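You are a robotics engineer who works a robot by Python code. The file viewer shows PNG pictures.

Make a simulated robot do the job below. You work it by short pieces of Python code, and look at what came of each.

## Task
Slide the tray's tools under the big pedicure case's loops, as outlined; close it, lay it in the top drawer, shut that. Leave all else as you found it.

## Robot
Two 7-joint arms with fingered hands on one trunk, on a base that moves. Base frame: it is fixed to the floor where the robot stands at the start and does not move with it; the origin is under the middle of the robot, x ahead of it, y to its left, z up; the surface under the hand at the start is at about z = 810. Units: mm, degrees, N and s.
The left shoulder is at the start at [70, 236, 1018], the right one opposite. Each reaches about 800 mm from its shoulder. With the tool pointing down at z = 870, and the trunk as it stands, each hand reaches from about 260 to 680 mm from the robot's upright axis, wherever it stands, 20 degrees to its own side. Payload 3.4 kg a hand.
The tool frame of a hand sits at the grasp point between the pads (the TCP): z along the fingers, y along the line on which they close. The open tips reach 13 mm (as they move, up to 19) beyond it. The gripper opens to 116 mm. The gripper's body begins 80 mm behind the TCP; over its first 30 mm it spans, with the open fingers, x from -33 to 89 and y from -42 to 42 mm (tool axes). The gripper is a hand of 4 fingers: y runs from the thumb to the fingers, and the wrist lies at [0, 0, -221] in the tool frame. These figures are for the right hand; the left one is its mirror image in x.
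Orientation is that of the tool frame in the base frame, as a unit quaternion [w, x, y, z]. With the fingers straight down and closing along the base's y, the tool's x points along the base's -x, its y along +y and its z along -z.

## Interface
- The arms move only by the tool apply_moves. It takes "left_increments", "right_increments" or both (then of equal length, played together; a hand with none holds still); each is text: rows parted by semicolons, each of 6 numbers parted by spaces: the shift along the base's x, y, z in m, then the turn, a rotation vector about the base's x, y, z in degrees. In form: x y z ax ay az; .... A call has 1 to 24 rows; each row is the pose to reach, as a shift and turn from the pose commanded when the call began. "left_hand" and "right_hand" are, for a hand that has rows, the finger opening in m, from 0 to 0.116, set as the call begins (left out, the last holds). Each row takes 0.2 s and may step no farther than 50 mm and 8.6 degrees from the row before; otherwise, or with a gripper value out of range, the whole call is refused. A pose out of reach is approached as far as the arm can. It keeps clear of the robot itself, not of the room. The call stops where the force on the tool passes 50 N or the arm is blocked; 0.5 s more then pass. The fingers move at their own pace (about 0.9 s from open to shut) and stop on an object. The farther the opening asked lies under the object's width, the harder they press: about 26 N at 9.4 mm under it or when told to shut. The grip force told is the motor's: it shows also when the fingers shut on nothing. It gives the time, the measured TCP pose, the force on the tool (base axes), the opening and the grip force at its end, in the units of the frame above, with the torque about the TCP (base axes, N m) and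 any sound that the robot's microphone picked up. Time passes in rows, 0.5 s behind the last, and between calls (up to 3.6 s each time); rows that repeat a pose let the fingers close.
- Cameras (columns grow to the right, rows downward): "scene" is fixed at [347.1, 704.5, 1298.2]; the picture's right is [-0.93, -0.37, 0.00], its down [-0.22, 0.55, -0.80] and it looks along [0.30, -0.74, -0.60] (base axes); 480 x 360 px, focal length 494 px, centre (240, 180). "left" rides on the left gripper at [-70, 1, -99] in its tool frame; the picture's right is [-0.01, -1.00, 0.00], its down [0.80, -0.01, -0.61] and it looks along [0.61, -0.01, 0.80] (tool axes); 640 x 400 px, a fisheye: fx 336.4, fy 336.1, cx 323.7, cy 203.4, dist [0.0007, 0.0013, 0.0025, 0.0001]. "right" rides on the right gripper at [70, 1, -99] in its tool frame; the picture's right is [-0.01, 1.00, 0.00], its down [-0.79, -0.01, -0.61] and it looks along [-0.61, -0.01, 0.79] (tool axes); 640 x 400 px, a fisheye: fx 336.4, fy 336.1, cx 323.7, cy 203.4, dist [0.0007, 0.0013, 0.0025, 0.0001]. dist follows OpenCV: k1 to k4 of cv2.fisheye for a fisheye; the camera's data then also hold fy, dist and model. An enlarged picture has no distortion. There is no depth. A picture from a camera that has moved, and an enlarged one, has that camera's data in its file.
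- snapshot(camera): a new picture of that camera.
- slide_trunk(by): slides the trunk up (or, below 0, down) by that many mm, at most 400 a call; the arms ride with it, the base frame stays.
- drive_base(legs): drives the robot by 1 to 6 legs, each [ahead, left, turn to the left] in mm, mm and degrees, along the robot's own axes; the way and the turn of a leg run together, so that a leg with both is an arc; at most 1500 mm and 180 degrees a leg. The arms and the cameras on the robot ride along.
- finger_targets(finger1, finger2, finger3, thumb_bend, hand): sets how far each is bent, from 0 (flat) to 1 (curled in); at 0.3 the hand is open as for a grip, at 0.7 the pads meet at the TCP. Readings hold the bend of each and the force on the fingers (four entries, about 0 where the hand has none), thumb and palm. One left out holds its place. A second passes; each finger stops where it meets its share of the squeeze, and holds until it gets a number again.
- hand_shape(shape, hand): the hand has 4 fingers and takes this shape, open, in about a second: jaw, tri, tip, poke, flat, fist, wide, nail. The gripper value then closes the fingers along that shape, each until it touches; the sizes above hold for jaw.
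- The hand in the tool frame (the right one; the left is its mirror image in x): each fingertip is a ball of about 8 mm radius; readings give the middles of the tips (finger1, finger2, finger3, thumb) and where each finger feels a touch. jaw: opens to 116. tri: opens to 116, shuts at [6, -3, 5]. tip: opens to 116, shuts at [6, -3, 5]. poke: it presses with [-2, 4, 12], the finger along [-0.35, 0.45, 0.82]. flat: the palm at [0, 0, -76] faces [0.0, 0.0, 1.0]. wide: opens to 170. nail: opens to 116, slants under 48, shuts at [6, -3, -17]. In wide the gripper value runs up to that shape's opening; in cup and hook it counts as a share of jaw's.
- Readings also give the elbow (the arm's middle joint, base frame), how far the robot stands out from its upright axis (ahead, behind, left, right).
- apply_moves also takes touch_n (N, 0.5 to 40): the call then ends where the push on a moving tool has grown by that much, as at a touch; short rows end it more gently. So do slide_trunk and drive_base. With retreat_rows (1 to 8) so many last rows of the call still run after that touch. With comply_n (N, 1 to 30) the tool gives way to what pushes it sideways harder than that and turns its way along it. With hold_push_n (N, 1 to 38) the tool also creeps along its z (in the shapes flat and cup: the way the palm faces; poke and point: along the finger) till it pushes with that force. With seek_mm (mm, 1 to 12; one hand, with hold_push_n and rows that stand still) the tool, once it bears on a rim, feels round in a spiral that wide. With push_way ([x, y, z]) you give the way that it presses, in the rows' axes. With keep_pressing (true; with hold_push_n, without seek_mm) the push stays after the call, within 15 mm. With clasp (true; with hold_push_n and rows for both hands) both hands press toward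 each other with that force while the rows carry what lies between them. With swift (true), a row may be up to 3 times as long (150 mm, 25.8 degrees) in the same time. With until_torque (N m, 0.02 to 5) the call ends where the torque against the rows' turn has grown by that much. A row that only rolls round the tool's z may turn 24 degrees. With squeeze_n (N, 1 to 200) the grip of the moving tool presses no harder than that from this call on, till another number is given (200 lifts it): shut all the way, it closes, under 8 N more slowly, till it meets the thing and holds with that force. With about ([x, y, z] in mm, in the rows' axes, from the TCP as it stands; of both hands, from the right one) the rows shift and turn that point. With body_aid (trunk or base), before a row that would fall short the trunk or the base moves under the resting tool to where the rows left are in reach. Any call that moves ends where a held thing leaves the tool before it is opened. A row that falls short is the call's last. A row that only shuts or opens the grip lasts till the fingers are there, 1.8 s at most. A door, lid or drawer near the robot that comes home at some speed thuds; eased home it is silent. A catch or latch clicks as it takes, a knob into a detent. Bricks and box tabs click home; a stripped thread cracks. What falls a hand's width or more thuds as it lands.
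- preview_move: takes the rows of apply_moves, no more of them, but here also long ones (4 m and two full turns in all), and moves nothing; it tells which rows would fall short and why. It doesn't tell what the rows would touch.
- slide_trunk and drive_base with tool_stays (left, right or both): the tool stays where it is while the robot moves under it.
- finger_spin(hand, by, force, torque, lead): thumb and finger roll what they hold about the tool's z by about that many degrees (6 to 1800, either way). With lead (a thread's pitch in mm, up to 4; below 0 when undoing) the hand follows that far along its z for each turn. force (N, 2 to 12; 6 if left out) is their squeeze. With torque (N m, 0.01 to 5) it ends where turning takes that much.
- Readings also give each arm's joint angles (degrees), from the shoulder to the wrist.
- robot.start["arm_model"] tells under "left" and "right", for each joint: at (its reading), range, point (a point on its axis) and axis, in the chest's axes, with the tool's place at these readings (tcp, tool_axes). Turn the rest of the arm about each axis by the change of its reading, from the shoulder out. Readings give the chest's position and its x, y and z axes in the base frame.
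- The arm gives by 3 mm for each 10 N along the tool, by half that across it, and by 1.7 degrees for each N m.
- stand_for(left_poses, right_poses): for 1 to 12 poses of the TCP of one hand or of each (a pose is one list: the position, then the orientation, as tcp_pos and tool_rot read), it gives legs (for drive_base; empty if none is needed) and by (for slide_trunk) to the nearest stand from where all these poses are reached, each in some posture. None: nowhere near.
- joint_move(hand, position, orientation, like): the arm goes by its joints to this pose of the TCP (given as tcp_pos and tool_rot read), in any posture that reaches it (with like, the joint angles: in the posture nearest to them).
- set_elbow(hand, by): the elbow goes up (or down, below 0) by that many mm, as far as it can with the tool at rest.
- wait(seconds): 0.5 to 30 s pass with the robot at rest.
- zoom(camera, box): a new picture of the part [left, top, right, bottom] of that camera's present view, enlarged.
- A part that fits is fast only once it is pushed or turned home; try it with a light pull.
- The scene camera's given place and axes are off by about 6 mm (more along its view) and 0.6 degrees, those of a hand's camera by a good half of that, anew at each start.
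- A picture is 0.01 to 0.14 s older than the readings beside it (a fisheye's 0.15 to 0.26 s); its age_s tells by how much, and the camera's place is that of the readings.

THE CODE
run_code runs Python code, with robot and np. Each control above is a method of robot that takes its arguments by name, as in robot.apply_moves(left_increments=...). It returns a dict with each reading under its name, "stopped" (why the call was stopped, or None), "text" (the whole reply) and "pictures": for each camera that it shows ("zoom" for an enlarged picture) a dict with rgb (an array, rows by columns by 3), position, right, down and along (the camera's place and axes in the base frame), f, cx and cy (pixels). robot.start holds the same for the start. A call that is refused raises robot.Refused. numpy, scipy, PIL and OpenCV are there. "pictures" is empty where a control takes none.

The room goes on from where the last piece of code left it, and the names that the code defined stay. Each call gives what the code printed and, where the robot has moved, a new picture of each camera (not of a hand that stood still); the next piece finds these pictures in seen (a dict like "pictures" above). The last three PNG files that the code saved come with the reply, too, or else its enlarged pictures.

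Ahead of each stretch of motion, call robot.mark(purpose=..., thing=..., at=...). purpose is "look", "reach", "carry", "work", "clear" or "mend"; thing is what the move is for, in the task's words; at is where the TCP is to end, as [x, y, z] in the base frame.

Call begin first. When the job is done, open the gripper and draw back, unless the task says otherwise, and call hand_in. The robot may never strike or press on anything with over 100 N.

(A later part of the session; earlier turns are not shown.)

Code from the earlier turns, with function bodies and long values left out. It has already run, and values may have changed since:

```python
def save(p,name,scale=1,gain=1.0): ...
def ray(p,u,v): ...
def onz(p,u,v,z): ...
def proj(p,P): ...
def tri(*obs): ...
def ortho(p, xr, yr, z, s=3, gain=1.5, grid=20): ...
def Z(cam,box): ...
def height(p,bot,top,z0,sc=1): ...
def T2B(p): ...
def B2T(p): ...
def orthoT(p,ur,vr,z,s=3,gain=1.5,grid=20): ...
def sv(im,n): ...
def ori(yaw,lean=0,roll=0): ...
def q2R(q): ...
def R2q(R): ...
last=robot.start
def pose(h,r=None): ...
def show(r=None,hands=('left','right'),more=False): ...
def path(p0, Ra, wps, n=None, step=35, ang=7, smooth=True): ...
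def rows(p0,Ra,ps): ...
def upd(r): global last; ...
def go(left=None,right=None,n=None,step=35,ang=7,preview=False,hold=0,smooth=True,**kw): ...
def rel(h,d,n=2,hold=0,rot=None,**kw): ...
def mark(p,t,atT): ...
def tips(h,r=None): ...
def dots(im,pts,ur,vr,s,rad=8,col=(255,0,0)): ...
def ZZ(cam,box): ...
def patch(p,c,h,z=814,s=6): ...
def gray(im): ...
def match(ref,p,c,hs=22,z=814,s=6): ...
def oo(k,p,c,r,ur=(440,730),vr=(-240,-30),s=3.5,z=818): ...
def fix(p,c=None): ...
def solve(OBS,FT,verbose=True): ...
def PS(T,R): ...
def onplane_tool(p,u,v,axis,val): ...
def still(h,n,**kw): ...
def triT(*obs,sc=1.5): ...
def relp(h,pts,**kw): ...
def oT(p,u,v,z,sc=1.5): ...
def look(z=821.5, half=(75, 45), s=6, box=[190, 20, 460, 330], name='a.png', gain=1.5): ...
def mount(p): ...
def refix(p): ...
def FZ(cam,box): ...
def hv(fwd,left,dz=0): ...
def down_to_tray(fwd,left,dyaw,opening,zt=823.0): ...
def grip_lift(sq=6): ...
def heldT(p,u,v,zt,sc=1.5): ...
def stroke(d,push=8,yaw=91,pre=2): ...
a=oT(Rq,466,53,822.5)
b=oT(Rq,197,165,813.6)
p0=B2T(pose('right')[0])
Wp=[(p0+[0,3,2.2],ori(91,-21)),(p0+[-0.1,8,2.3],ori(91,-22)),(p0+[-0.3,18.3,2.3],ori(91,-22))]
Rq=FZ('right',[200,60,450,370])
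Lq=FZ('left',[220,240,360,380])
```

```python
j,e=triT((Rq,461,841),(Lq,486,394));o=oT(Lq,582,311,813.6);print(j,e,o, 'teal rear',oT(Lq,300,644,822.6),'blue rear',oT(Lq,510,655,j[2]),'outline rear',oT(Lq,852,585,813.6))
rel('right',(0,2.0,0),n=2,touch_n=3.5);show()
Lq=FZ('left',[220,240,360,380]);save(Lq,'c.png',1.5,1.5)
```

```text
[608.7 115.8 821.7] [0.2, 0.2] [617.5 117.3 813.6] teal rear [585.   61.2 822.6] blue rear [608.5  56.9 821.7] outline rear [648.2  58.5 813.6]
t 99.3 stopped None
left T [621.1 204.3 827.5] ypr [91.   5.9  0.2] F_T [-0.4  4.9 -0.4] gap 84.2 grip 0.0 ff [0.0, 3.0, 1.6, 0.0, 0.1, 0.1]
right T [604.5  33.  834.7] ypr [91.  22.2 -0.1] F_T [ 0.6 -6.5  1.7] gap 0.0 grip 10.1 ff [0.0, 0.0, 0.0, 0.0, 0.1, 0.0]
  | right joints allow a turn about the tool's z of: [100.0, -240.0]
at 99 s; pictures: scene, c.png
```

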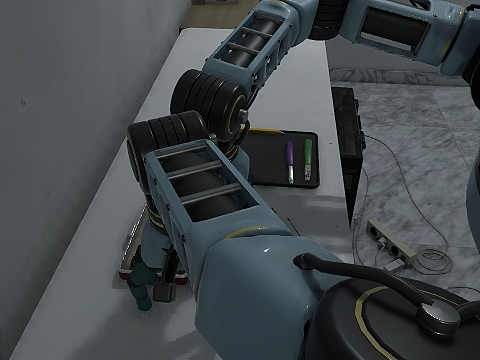

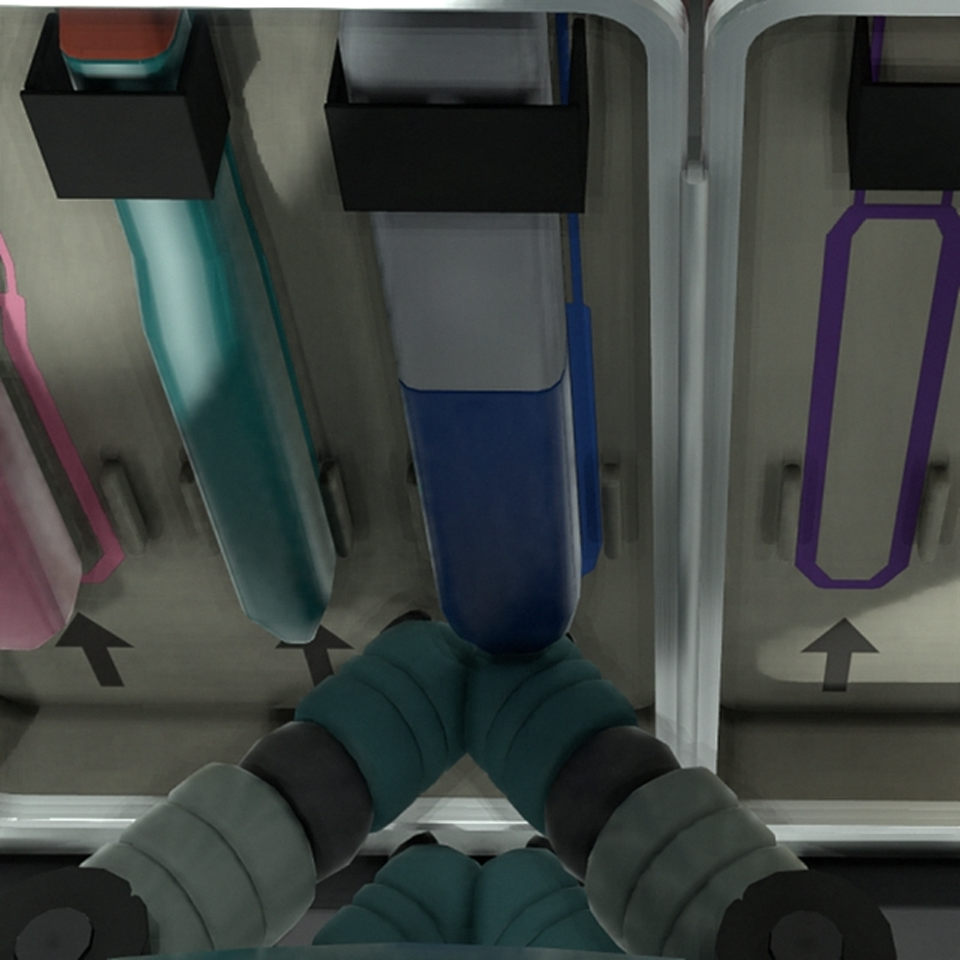

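```python
mark('clear','blue buffer',(604,28,852))
p0=B2T(pose('right')[0])
rel('right',(0,-5,13),n=2)
mark('reach','purple tool',(512,-142,846))
go(right=[((590,0,866),ori(91,-17)),((517,-130,862),ori(93.4,-1)),((512,-142,846),ori(93.6))],right_hand=0.018);show(hands=('right',))
Rp=look(half=(75,70))
S5=FZ('scene',[268,130,328,190]);save(S5,'c.png',2,2.2)
```

```text
t 103.0 stopped None
right T [ 510.1 -140.5  845.8] ypr [93.7  0.1  0.1] F_T [-0.2 -0.6  0.2] gap 17.4 grip 0.0 ff [0.1, 0.1, 0.0, 0.0, 0.0, 0.0]
  | right joints allow a turn about the tool's z of: [120.0, -220.0]
at 103 s; pictures: scene, right, a.png, c.png
```

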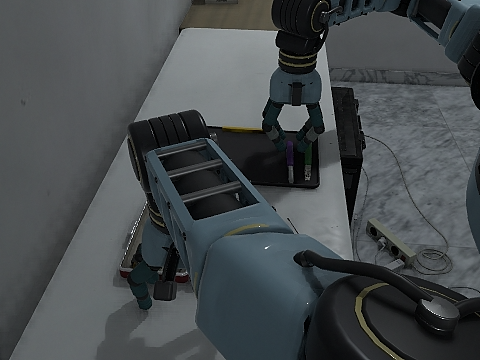

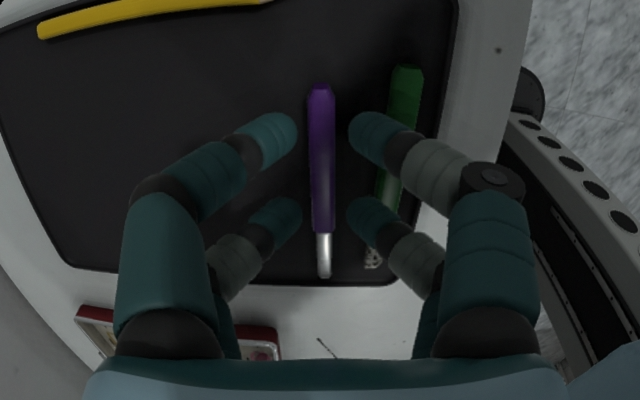

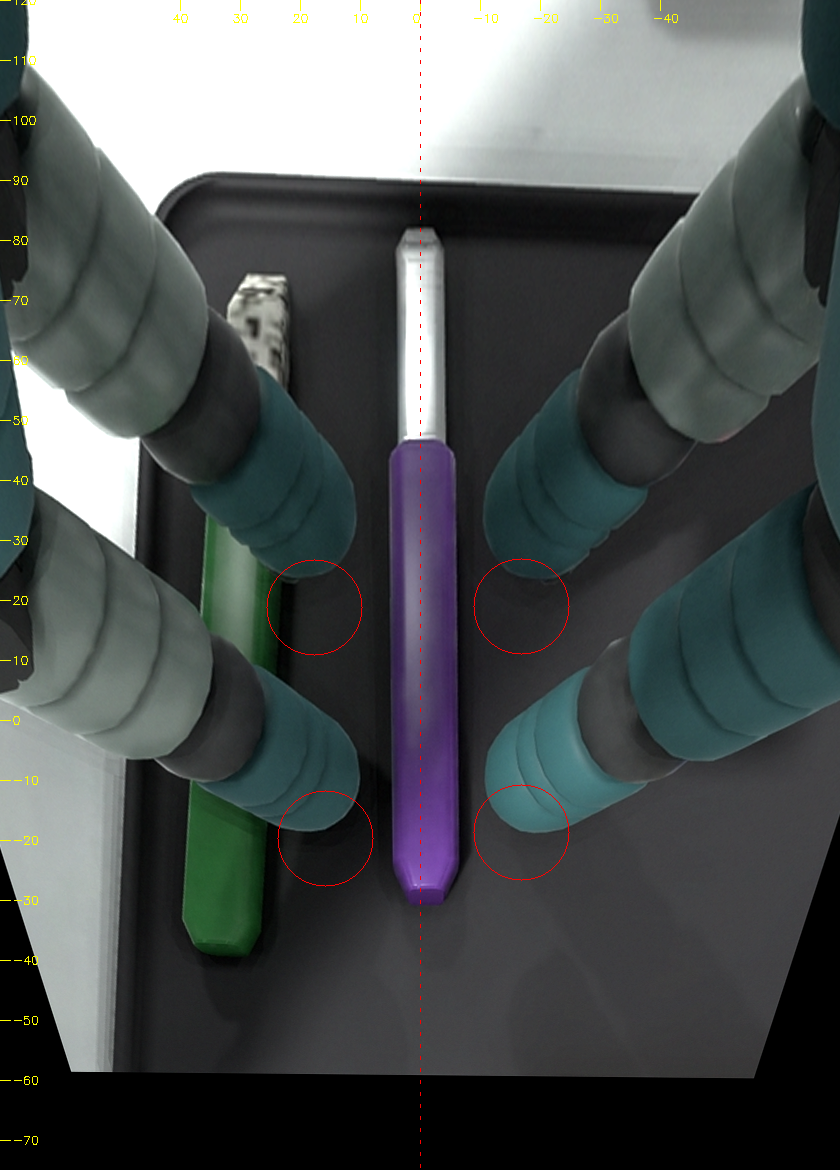

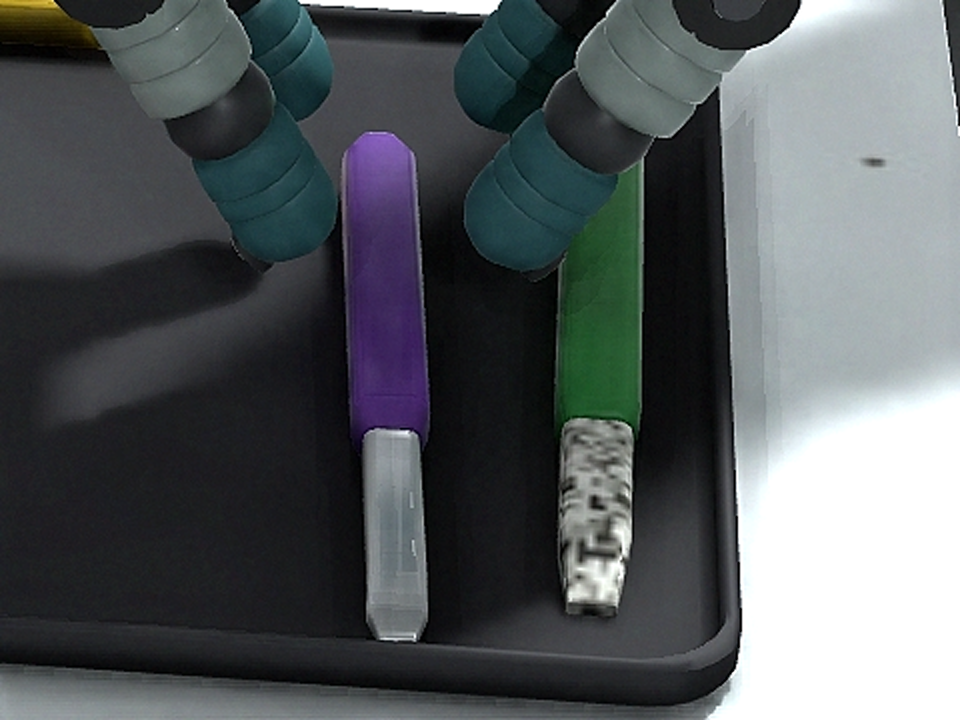

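```python
mark('reach','purple tool',(519,-141,827.5))
down_to_tray(0,-3.0,0.4,0.018);show(hands=('right',))
d=hv(0,-7);relp('right',[d*0.33,d*0.66,d],hold_push_n=3);show(hands=('right',))
Rp=look(half=(75,70))
```

```text
t 105.3 stopped stopped in row 9 (right hand): the force on the tool changed by as much as was asked; the commanded pose now lies on the row's line, as far along as the tool got
right T [ 513.3 -140.   828.3] ypr [94.1 -0.   0.2] F_T [0.5 0.2 0.8] gap 17.5 grip 0.1 ff [0.0, 0.1, 0.0, 0.1, 0.1, 0.0]
  | right joints allow a turn about the tool's z of: [120.0, -220.0]
  | stopped in row 9 (right hand): the force on the tool changed by as much as was asked; the commanded pose now lies on the row's line, as far along as the tool got
t 106.5 stopped None
right T [ 519.7 -140.1  828.4] ypr [94.1  0.2  0.1] F_T [-1.2 -0.2  2.8] gap 18.6 grip 0.0 ff [2.5, 0.2, 0.1, 0.0, 0.2, 0.0]
  | right joints allow a turn about the tool's z of: [120.0, -220.0]
at 106 s; pictures: scene, right, a.png
```

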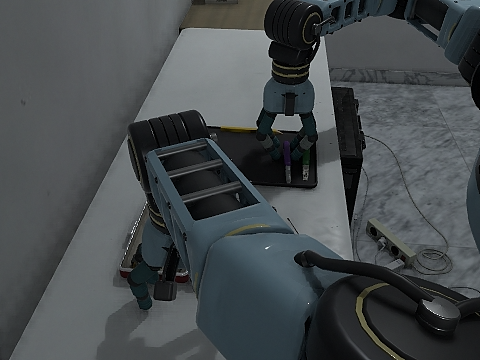

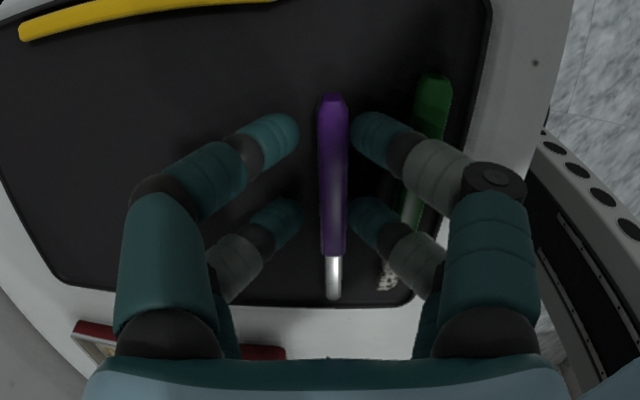

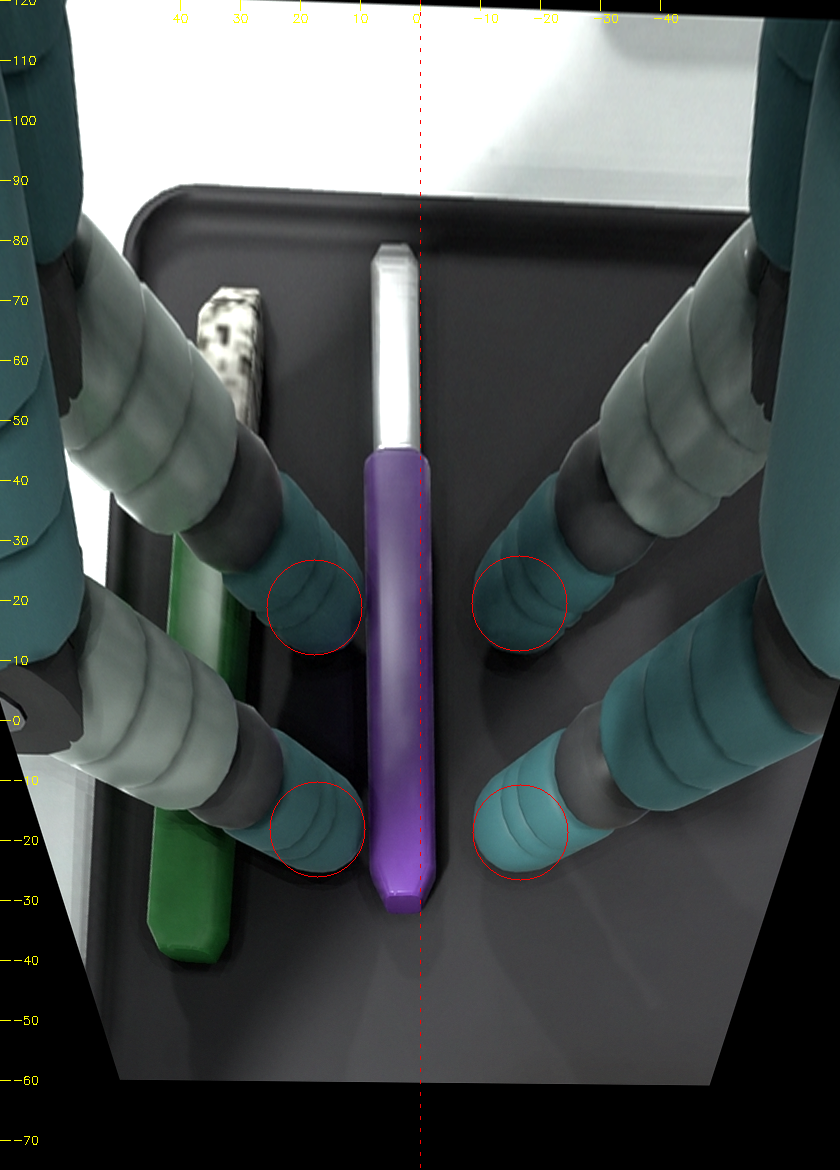

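```python
mark('carry','purple tool',(647.5,56,850))
ok=grip_lift(6)
Rq=FZ('right',[200,40,450,350]);save(Rq,'b.png',1.2,1.5)
if ok:
    go(right=[((528,-125,860),ori(94,-2)),((630,5,866),ori(91.5,-10)),((646.5,52,862),ori(91,-12)),((647.5,56,851),ori(91,-12))]);show(hands=('right',),more=True)
Rq=FZ('right',[200,40,450,350]);save(Rq,'a.png',1.5,1.5)
Lq=FZ('left',[290,220,450,380]);save(Lq,'c.png',1.5,1.5)
```

```text
t 108.0 stopped None
right T [ 521.  -140.1  828.5] ypr [94.2  0.1 -0.1] F_T [ 0.7 -0.4  0.5] gap 8.4 grip 5.8 ff [5.0, 5.8, 5.6, 0.0, 4.9, 0.1]
  | right joints allow a turn about the tool's z of: [120.0, -220.0]
t 108.8 stopped None
right T [ 520.4 -139.6  843.6] ypr [94.1  0.1 -0.3] F_T [ 0.4  0.1 -0.2] gap 8.4 grip 6.2 ff [5.1, 5.3, 5.3, 0.1, 4.9, 0.0]
  | right joints allow a turn about the tool's z of: [120.0, -220.0]
t 111.5 stopped None
right T [648.1  56.3 850. ] ypr [91.2 12.   0.3] F_T [-1.   0.3 -0.2] gap 8.4 grip 5.3 ff [4.8, 4.9, 4.8, 0.0, 4.7, 0.0]
   tips [[19.2, 11.3, 3.7], [-19.4, 10.9, 4.1], [-19.4, -11.3, 4.0], [18.7, -11.0, 3.6]] j [102.1, 14.4, -98.3, 78.9, -83.0, 97.9, 62.0] elbow [ 483. -155. 1080.] tq [-0.03, -0.01, 0.03]
  | right joints allow a turn about the tool's z of: [110.0, -230.0]
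at 112 s; pictures: scene, right, b.png, a.png, c.png
```

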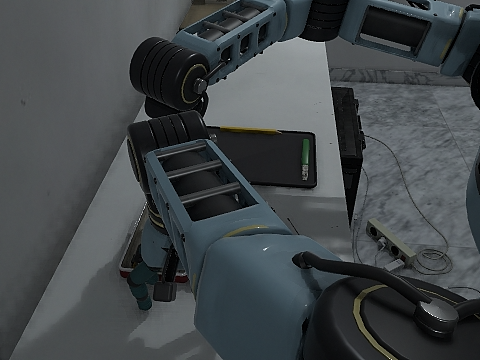

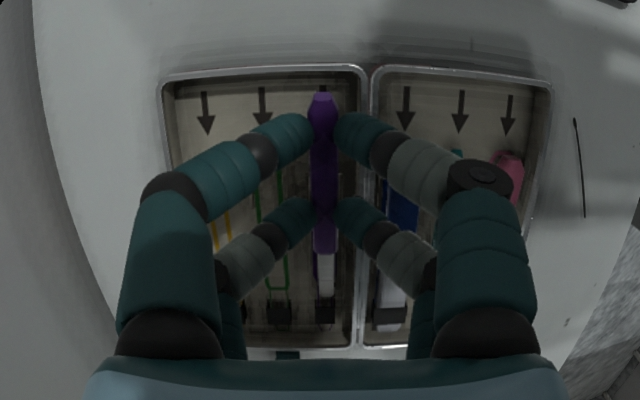

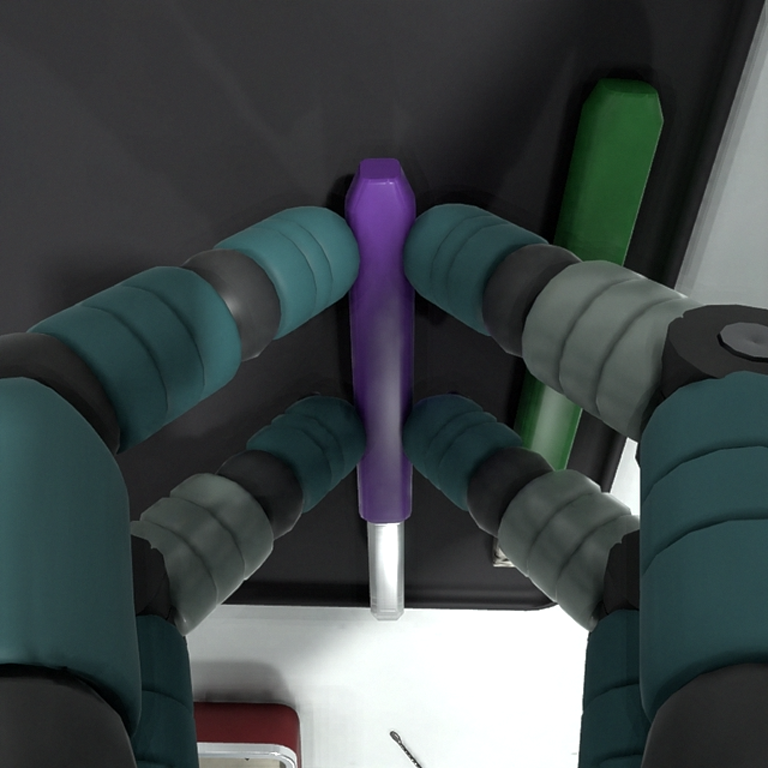

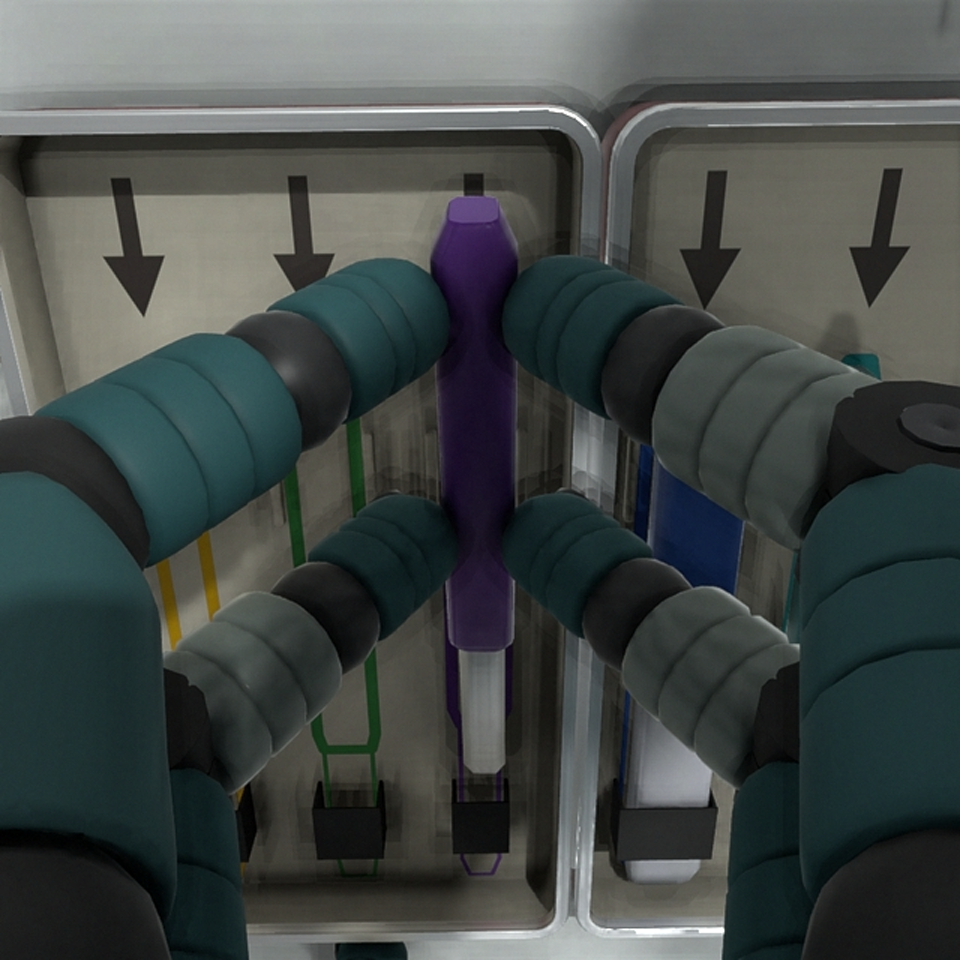

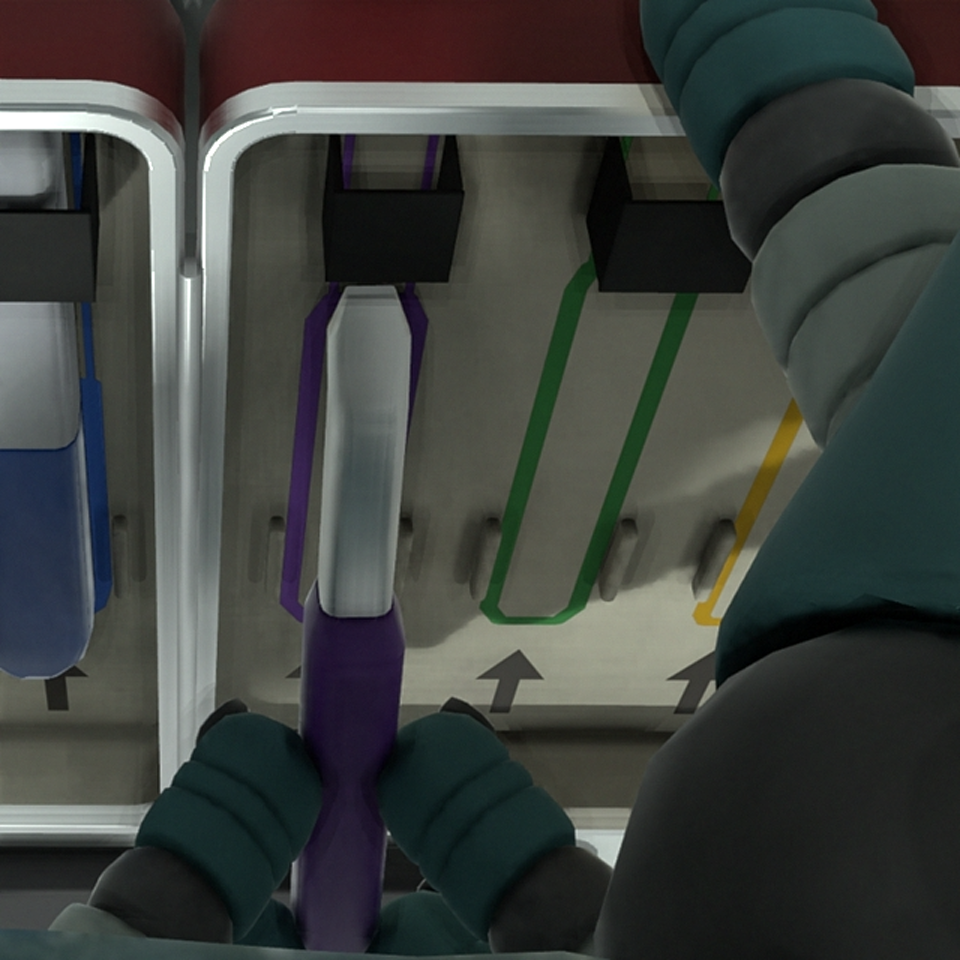

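```python
print('tip',triT((Rq,484,771),(Lq,371,296)),'junction',triT((Rq,481,650),(Lq,355,616)))
print('loop rear top',triT((Rq,481,802),(Lq,387,281)),'far top',triT((Rq,481,852),(Lq,393,190)),'floor: green outline tip/junction',triT((Rq,347,748),(Lq,620,265)))
print('outline tip',oT(Rq,483,874,813.6),'arrow',oT(Rq,474,174,813.6),'loop base',oT(Rq,453,780,813.6),oT(Rq,508,780,813.6))
```

```text
tip (array([646.1, 138. , 817.9]), [0.5, 0.5]) junction (array([647.3,  98.7, 832.8]), [0.3, 0.3])
loop rear top (array([646.8, 144.1, 820.2]), [0.6, 0.6]) far top (array([646.3, 158. , 819.9]), [0.3, 0.3]) floor: green outline tip/junction (array([673.5, 136.3, 812.4]), [0.5, 0.5])
outline tip [645.3 171.  813.6] arrow [648.5  23.7 813.6] loop base [652.  144.1 813.6] [640.4 144.1 813.6]
at 112 s; pictures: none, as the robot has not moved
```

```python
mark('work','purple tool under its loop',(648.3,67.3,846.7))
relp('right',[(0.2,0.5,-2),(0.3,2,-3.2),(0.3,5,-3.2),(0.3,8,-3.2),(0.2,11,-3.2)],touch_n=2.5);show(hands=('right',))
Rz=FZ('right',[285,270,365,345]);save(Rz,'b.png',1.2,2.2)
Lq=FZ('left',[290,220,450,380]);save(Lq,'c.png',1.5,1.5)
```

```text
t 113.1 stopped None
right T [648.   65.7 847.9] ypr [91.2 12.   0.3] F_T [ 0.6 -0.2  0. ] gap 8.3 grip 6.1 ff [4.8, 5.1, 5.0, 0.0, 4.8, 0.1]
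  | right joints allow a turn about the tool's z of: [110.0, -230.0]
at 113 s; pictures: scene, right, b.png, c.png
```

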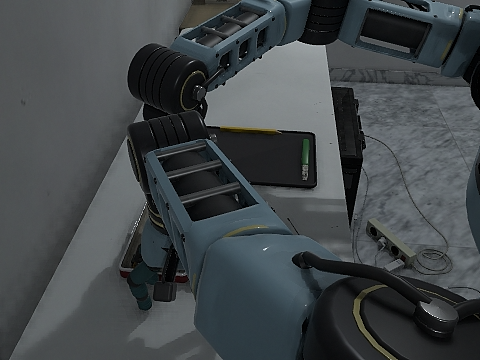

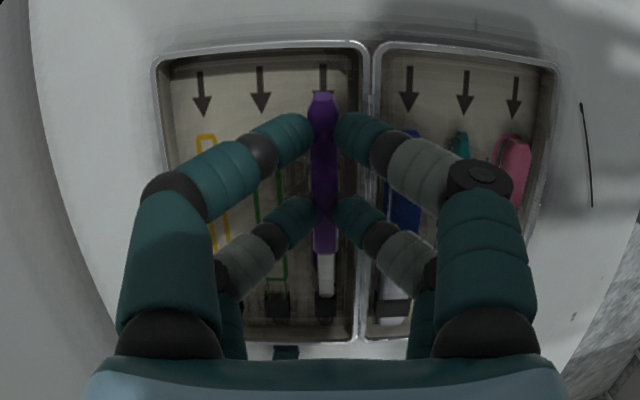

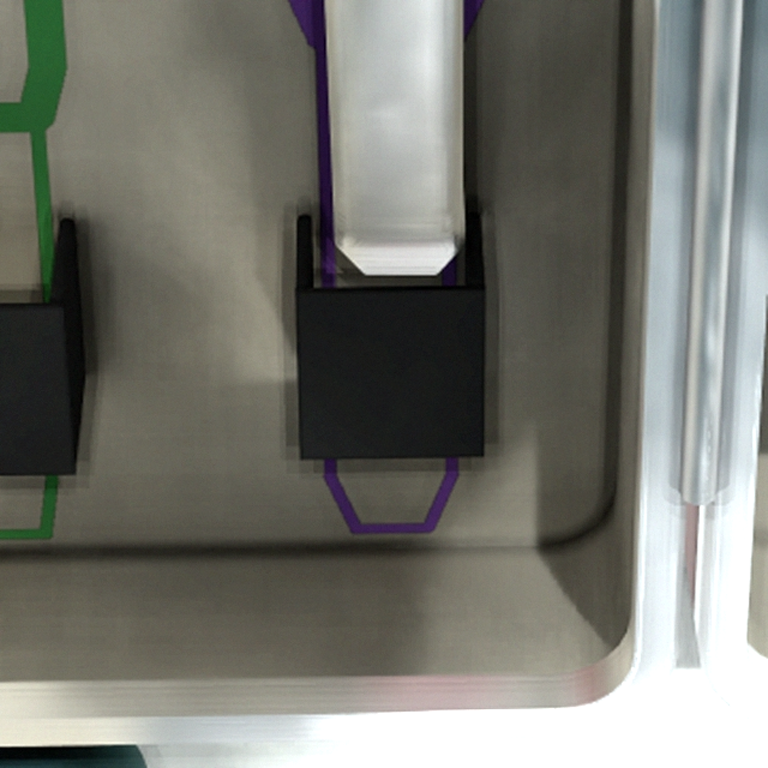

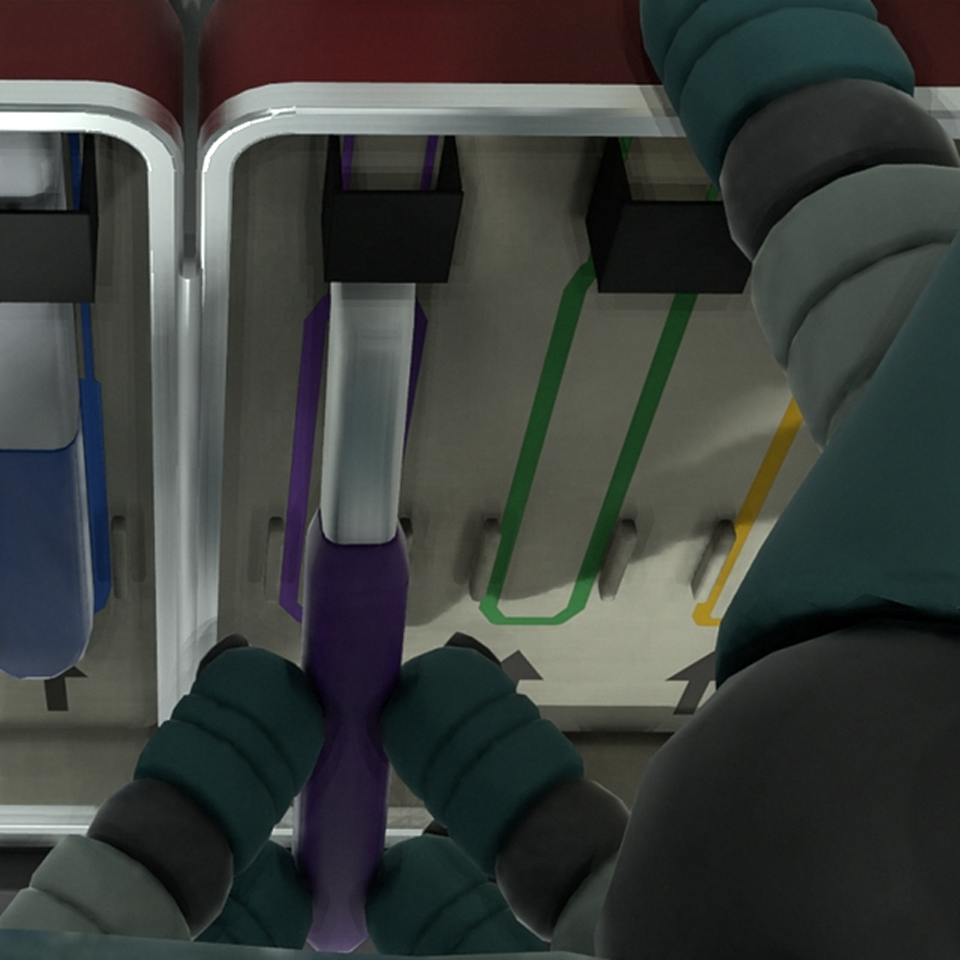

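```python
relp('right',[(0.4,3,0)],touch_n=2.5);show(hands=('right',))
still('right',1,right_hand=0.017);show(hands=('right',))
Rq=FZ('right',[200,40,450,350]);save(Rq,'a.png',1.5,1.5)
Lq=FZ('left',[290,220,450,380]);save(Lq,'c.png',1.5,1.5)
```

```text
t 113.8 stopped None
right T [648.   69.  848.1] ypr [91.2 12.   0.3] F_T [ 0.1 -0.5  0.5] gap 7.5 grip 6.0 ff [4.3, 5.8, 4.9, 0.1, 4.8, 0.0]
  | right joints allow a turn about the tool's z of: [110.0, -230.0]
t 114.8 stopped None
right T [648.2  69.  848. ] ypr [91.2 12.   0.3] F_T [ 0.  -0.3 -0.2] gap 16.9 grip 0.0 ff [0.0, 0.0, 0.0, 0.0, 0.0, 0.0]
  | right joints allow a turn about the tool's z of: [110.0, -230.0]
at 115 s; pictures: scene, right, a.png, c.png
```

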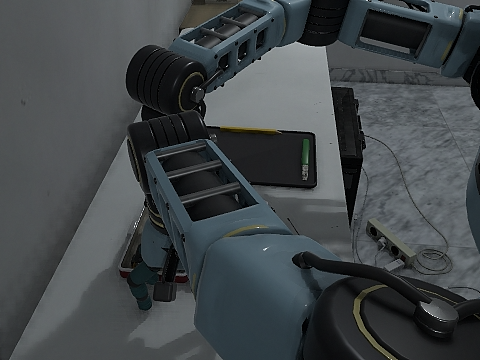

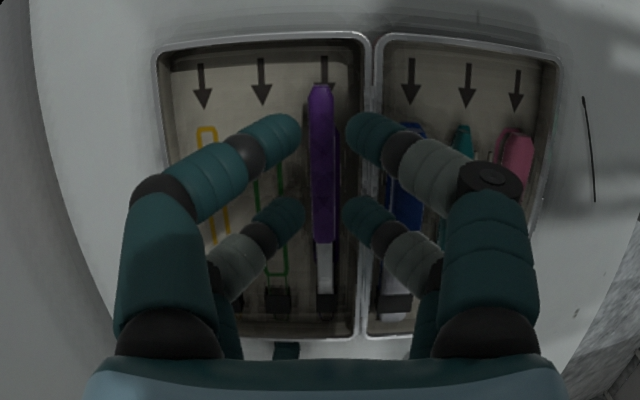

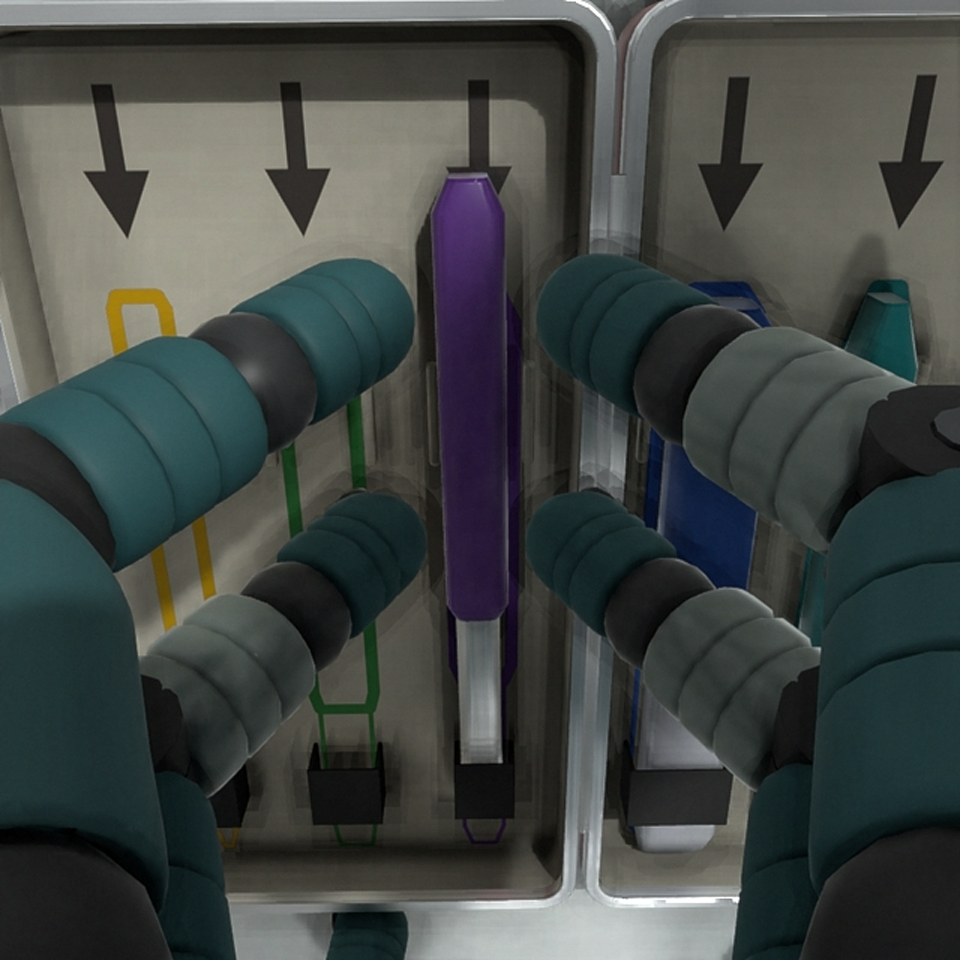

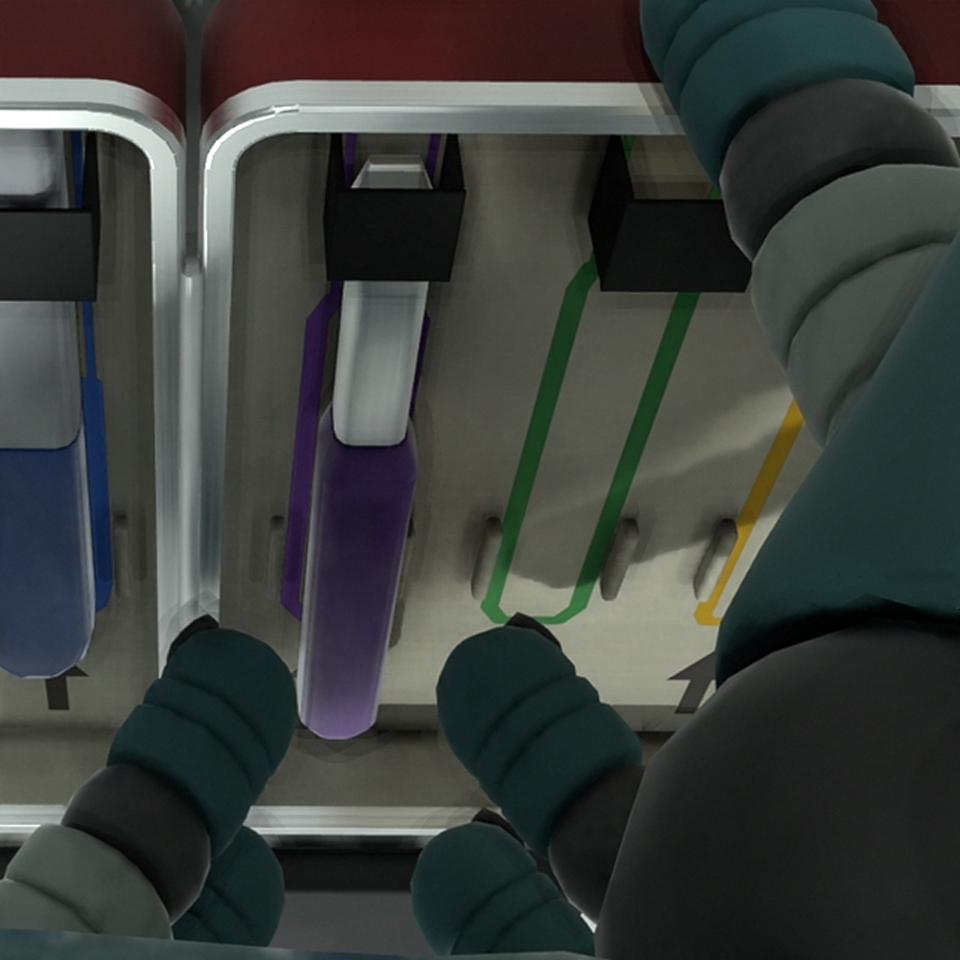

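```python
a=oT(Rq,468,178,822.5);b=oT(Rq,137,296,813.6);rem=b[1]-a[1];print(a,b,rem)
mark('work','purple tool under its loop',(649.5,66+rem,840))
relp('right',[(0.5,-1,0),(1,-2,0),(1.5,-3,-1),(1.7,-3,-3.5),(1.7,-3,-6),(1.7,-3,-8),(1.7,-3,-10),(1.7,-3,-12),(1.7,-3,-14)],right_hand=0.0,squeeze_n=10,touch_n=3);show(hands=('right',))
assert 'force' in (last['stopped'] or '')
stroke(rem+2);show()
Rq=FZ('right',[200,40,450,350]);save(Rq,'a.png',1.5,1.5)
```

```text
[649.6  36.  822.5] [702.6  55.1 813.6] 19.1
t 117.0 stopped stopped in row 9 (right hand): the force on the tool changed by as much as was asked; the commanded pose now lies on the row's line, as far along as the tool got
right T [649.3  66.4 839.6] ypr [91.2 12.   0.3] F_T [-0.2  0.1 -0.6] gap 0.2 grip 10.6 ff [0.1, 0.1, 0.0, 0.1, 0.0, 0.0]
  | right joints allow a turn about the tool's z of: [110.0, -230.0]
  | stopped in row 9 (right hand): the force on the tool changed by as much as was asked; the commanded pose now lies on the row's line, as far along as the tool got
t 119.3 stopped None
left T [620.3 203.3 828. ] ypr [91.1  5.9  0.1] F_T [-0.2  1.3 -0.3] gap 84.2 grip 0.0 ff [0.1, 0.2, 0.2, 0.1, 0.0, 0.1]
right T [650.1  87.3 839.5] ypr [91.2 11.9  0.3] F_T [-0.1 -1.5  7.3] gap 0.2 grip 9.9 ff [0.1, 0.0, 0.0, 0.1, 0.0, 0.2]
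  | right joints allow a turn about the tool's z of: [110.0, -230.0]
at 119 s; pictures: scene, right, a.png
```

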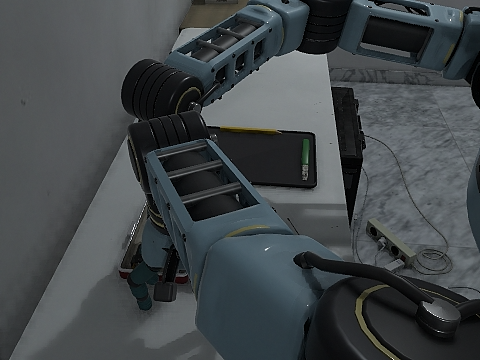

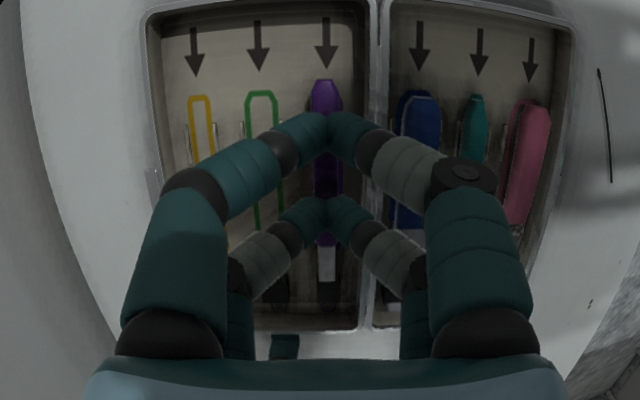

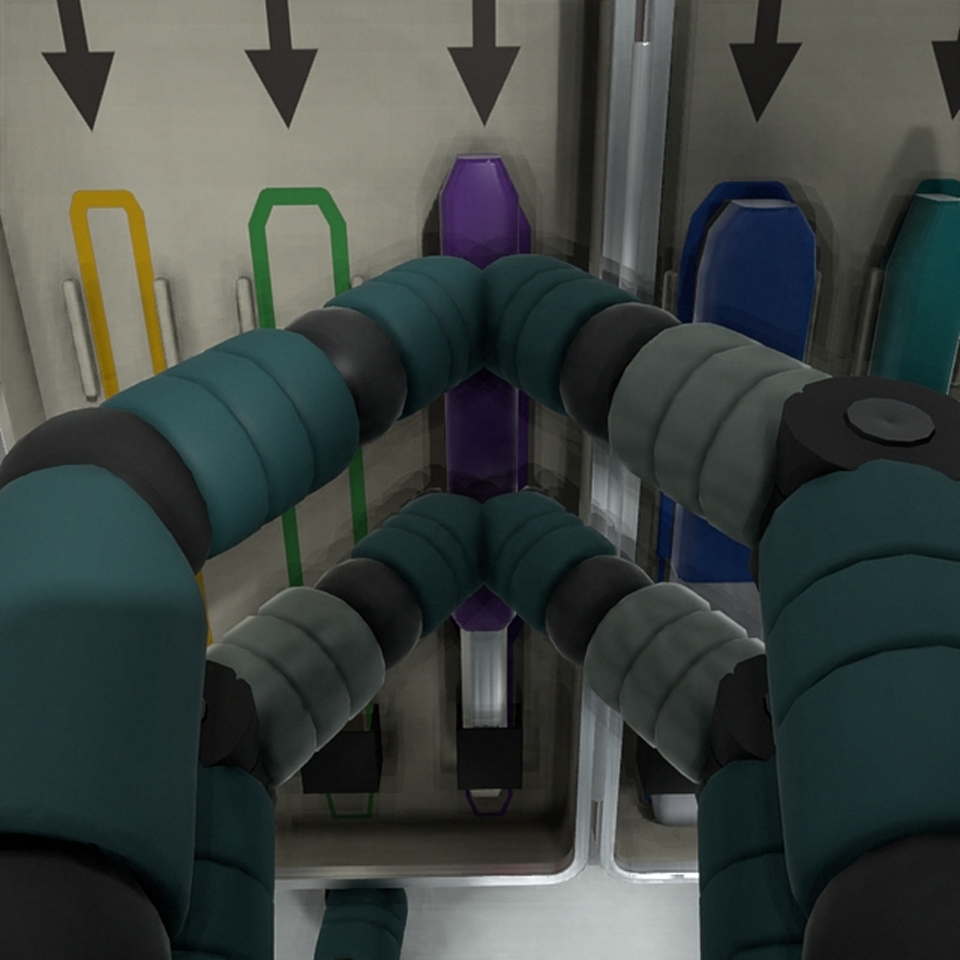

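```python
a=oT(Rq,479,158,822.5);b=oT(Rq,295,195,813.6);rem=b[1]-a[1];print(a,b,rem)
stroke(rem+1.5,push=10,pre=0);show()
Rq=FZ('right',[200,40,450,350]);save(Rq,'a.png',1.5,1.5)
Rw=FZ('right',[440,70,600,260]);save(Rw,'b.png',1.3,1.7)
```

```text
[650.1  51.1 822.5] [676.5  56.9 813.6] 5.799999999999997
t 120.5 stopped None
left T [620.  203.2 828.2] ypr [91.1  5.9  0.1] F_T [0.6 0.7 0.3] gap 84.2 grip 0.1 ff [0.0, 0.3, 0.5, 0.0, 0.0, 0.0]
right T [649.3  94.1 837.1] ypr [91.1 11.9  0.2] F_T [-1.1 -1.4  7.6] gap 0.2 grip 9.6 ff [0.0, 0.0, 0.0, 0.0, 0.0, 0.0]
  | right joints allow a turn about the tool's z of: [110.0, -230.0]
at 120 s; pictures: scene, right, a.png, b.png
```

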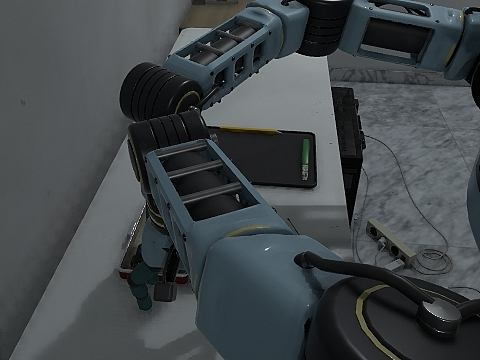

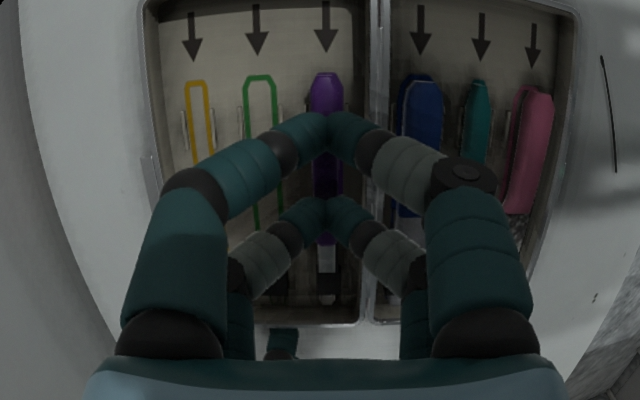

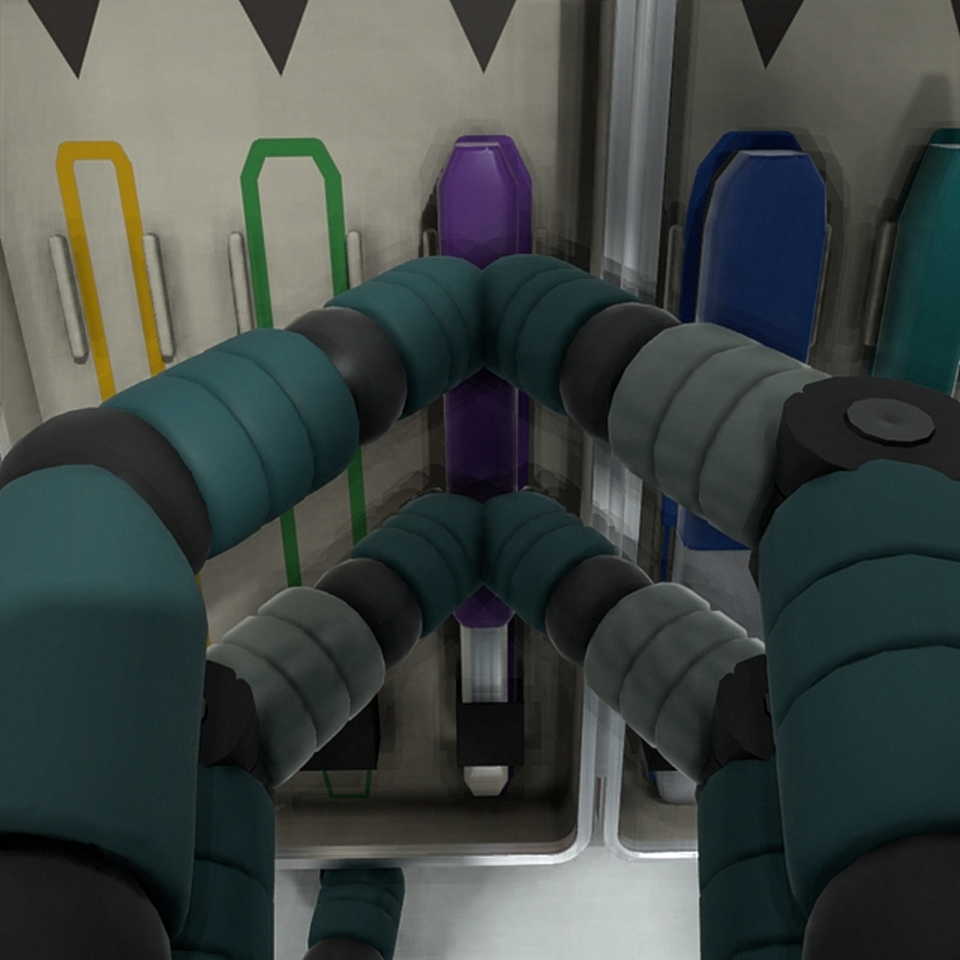

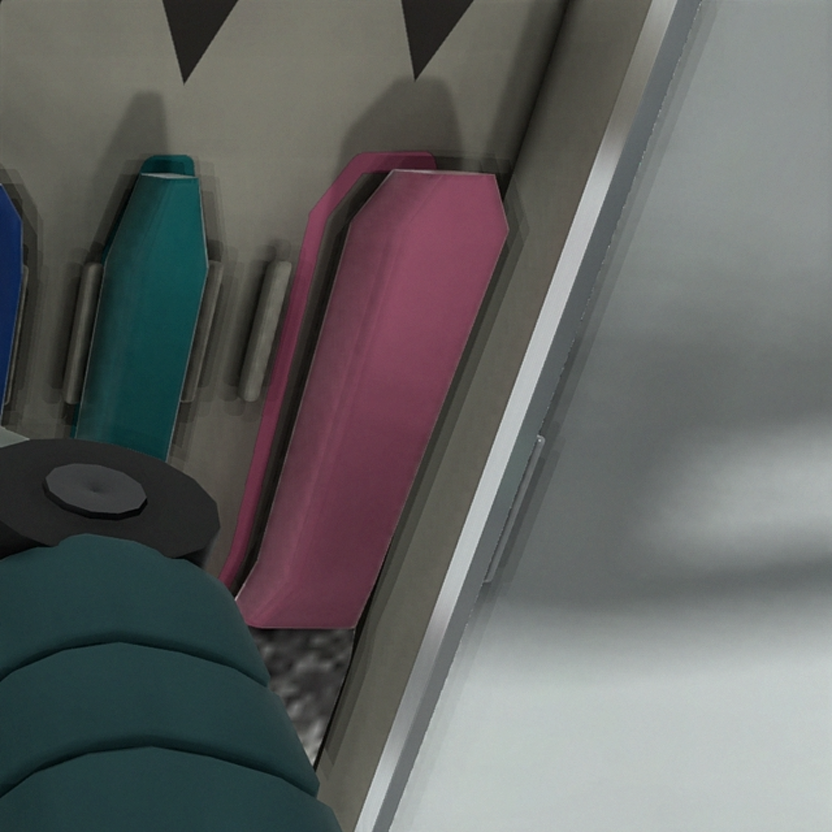

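```python
mark('clear','purple tool',(649,93,850))
rel('right',(0,-1,12),n=1)
mark('reach','green file',(492,-151,844))
go(right=[((635,70,868),ori(91,-10)),((500,-138,862),ori(90,-1)),((492,-151,844),ori(90))],right_hand=0.022);show(hands=('right',))
Rp=look(half=(75,70))
S5=FZ('scene',[275,125,335,185]);save(S5,'c.png',2,2.2)
```

```text
t 124.3 stopped None
right T [ 491.4 -151.8  845.6] ypr [89.9  0.   0.4] F_T [ 0.2 -0.1 -0.2] gap 22.3 grip 0.0 ff [0.1, 0.0, 0.0, 0.0, 0.0, 0.0]
  | right joints allow a turn about the tool's z of: [110.0, -220.0]
at 124 s; pictures: scene, right, a.png, c.png
```

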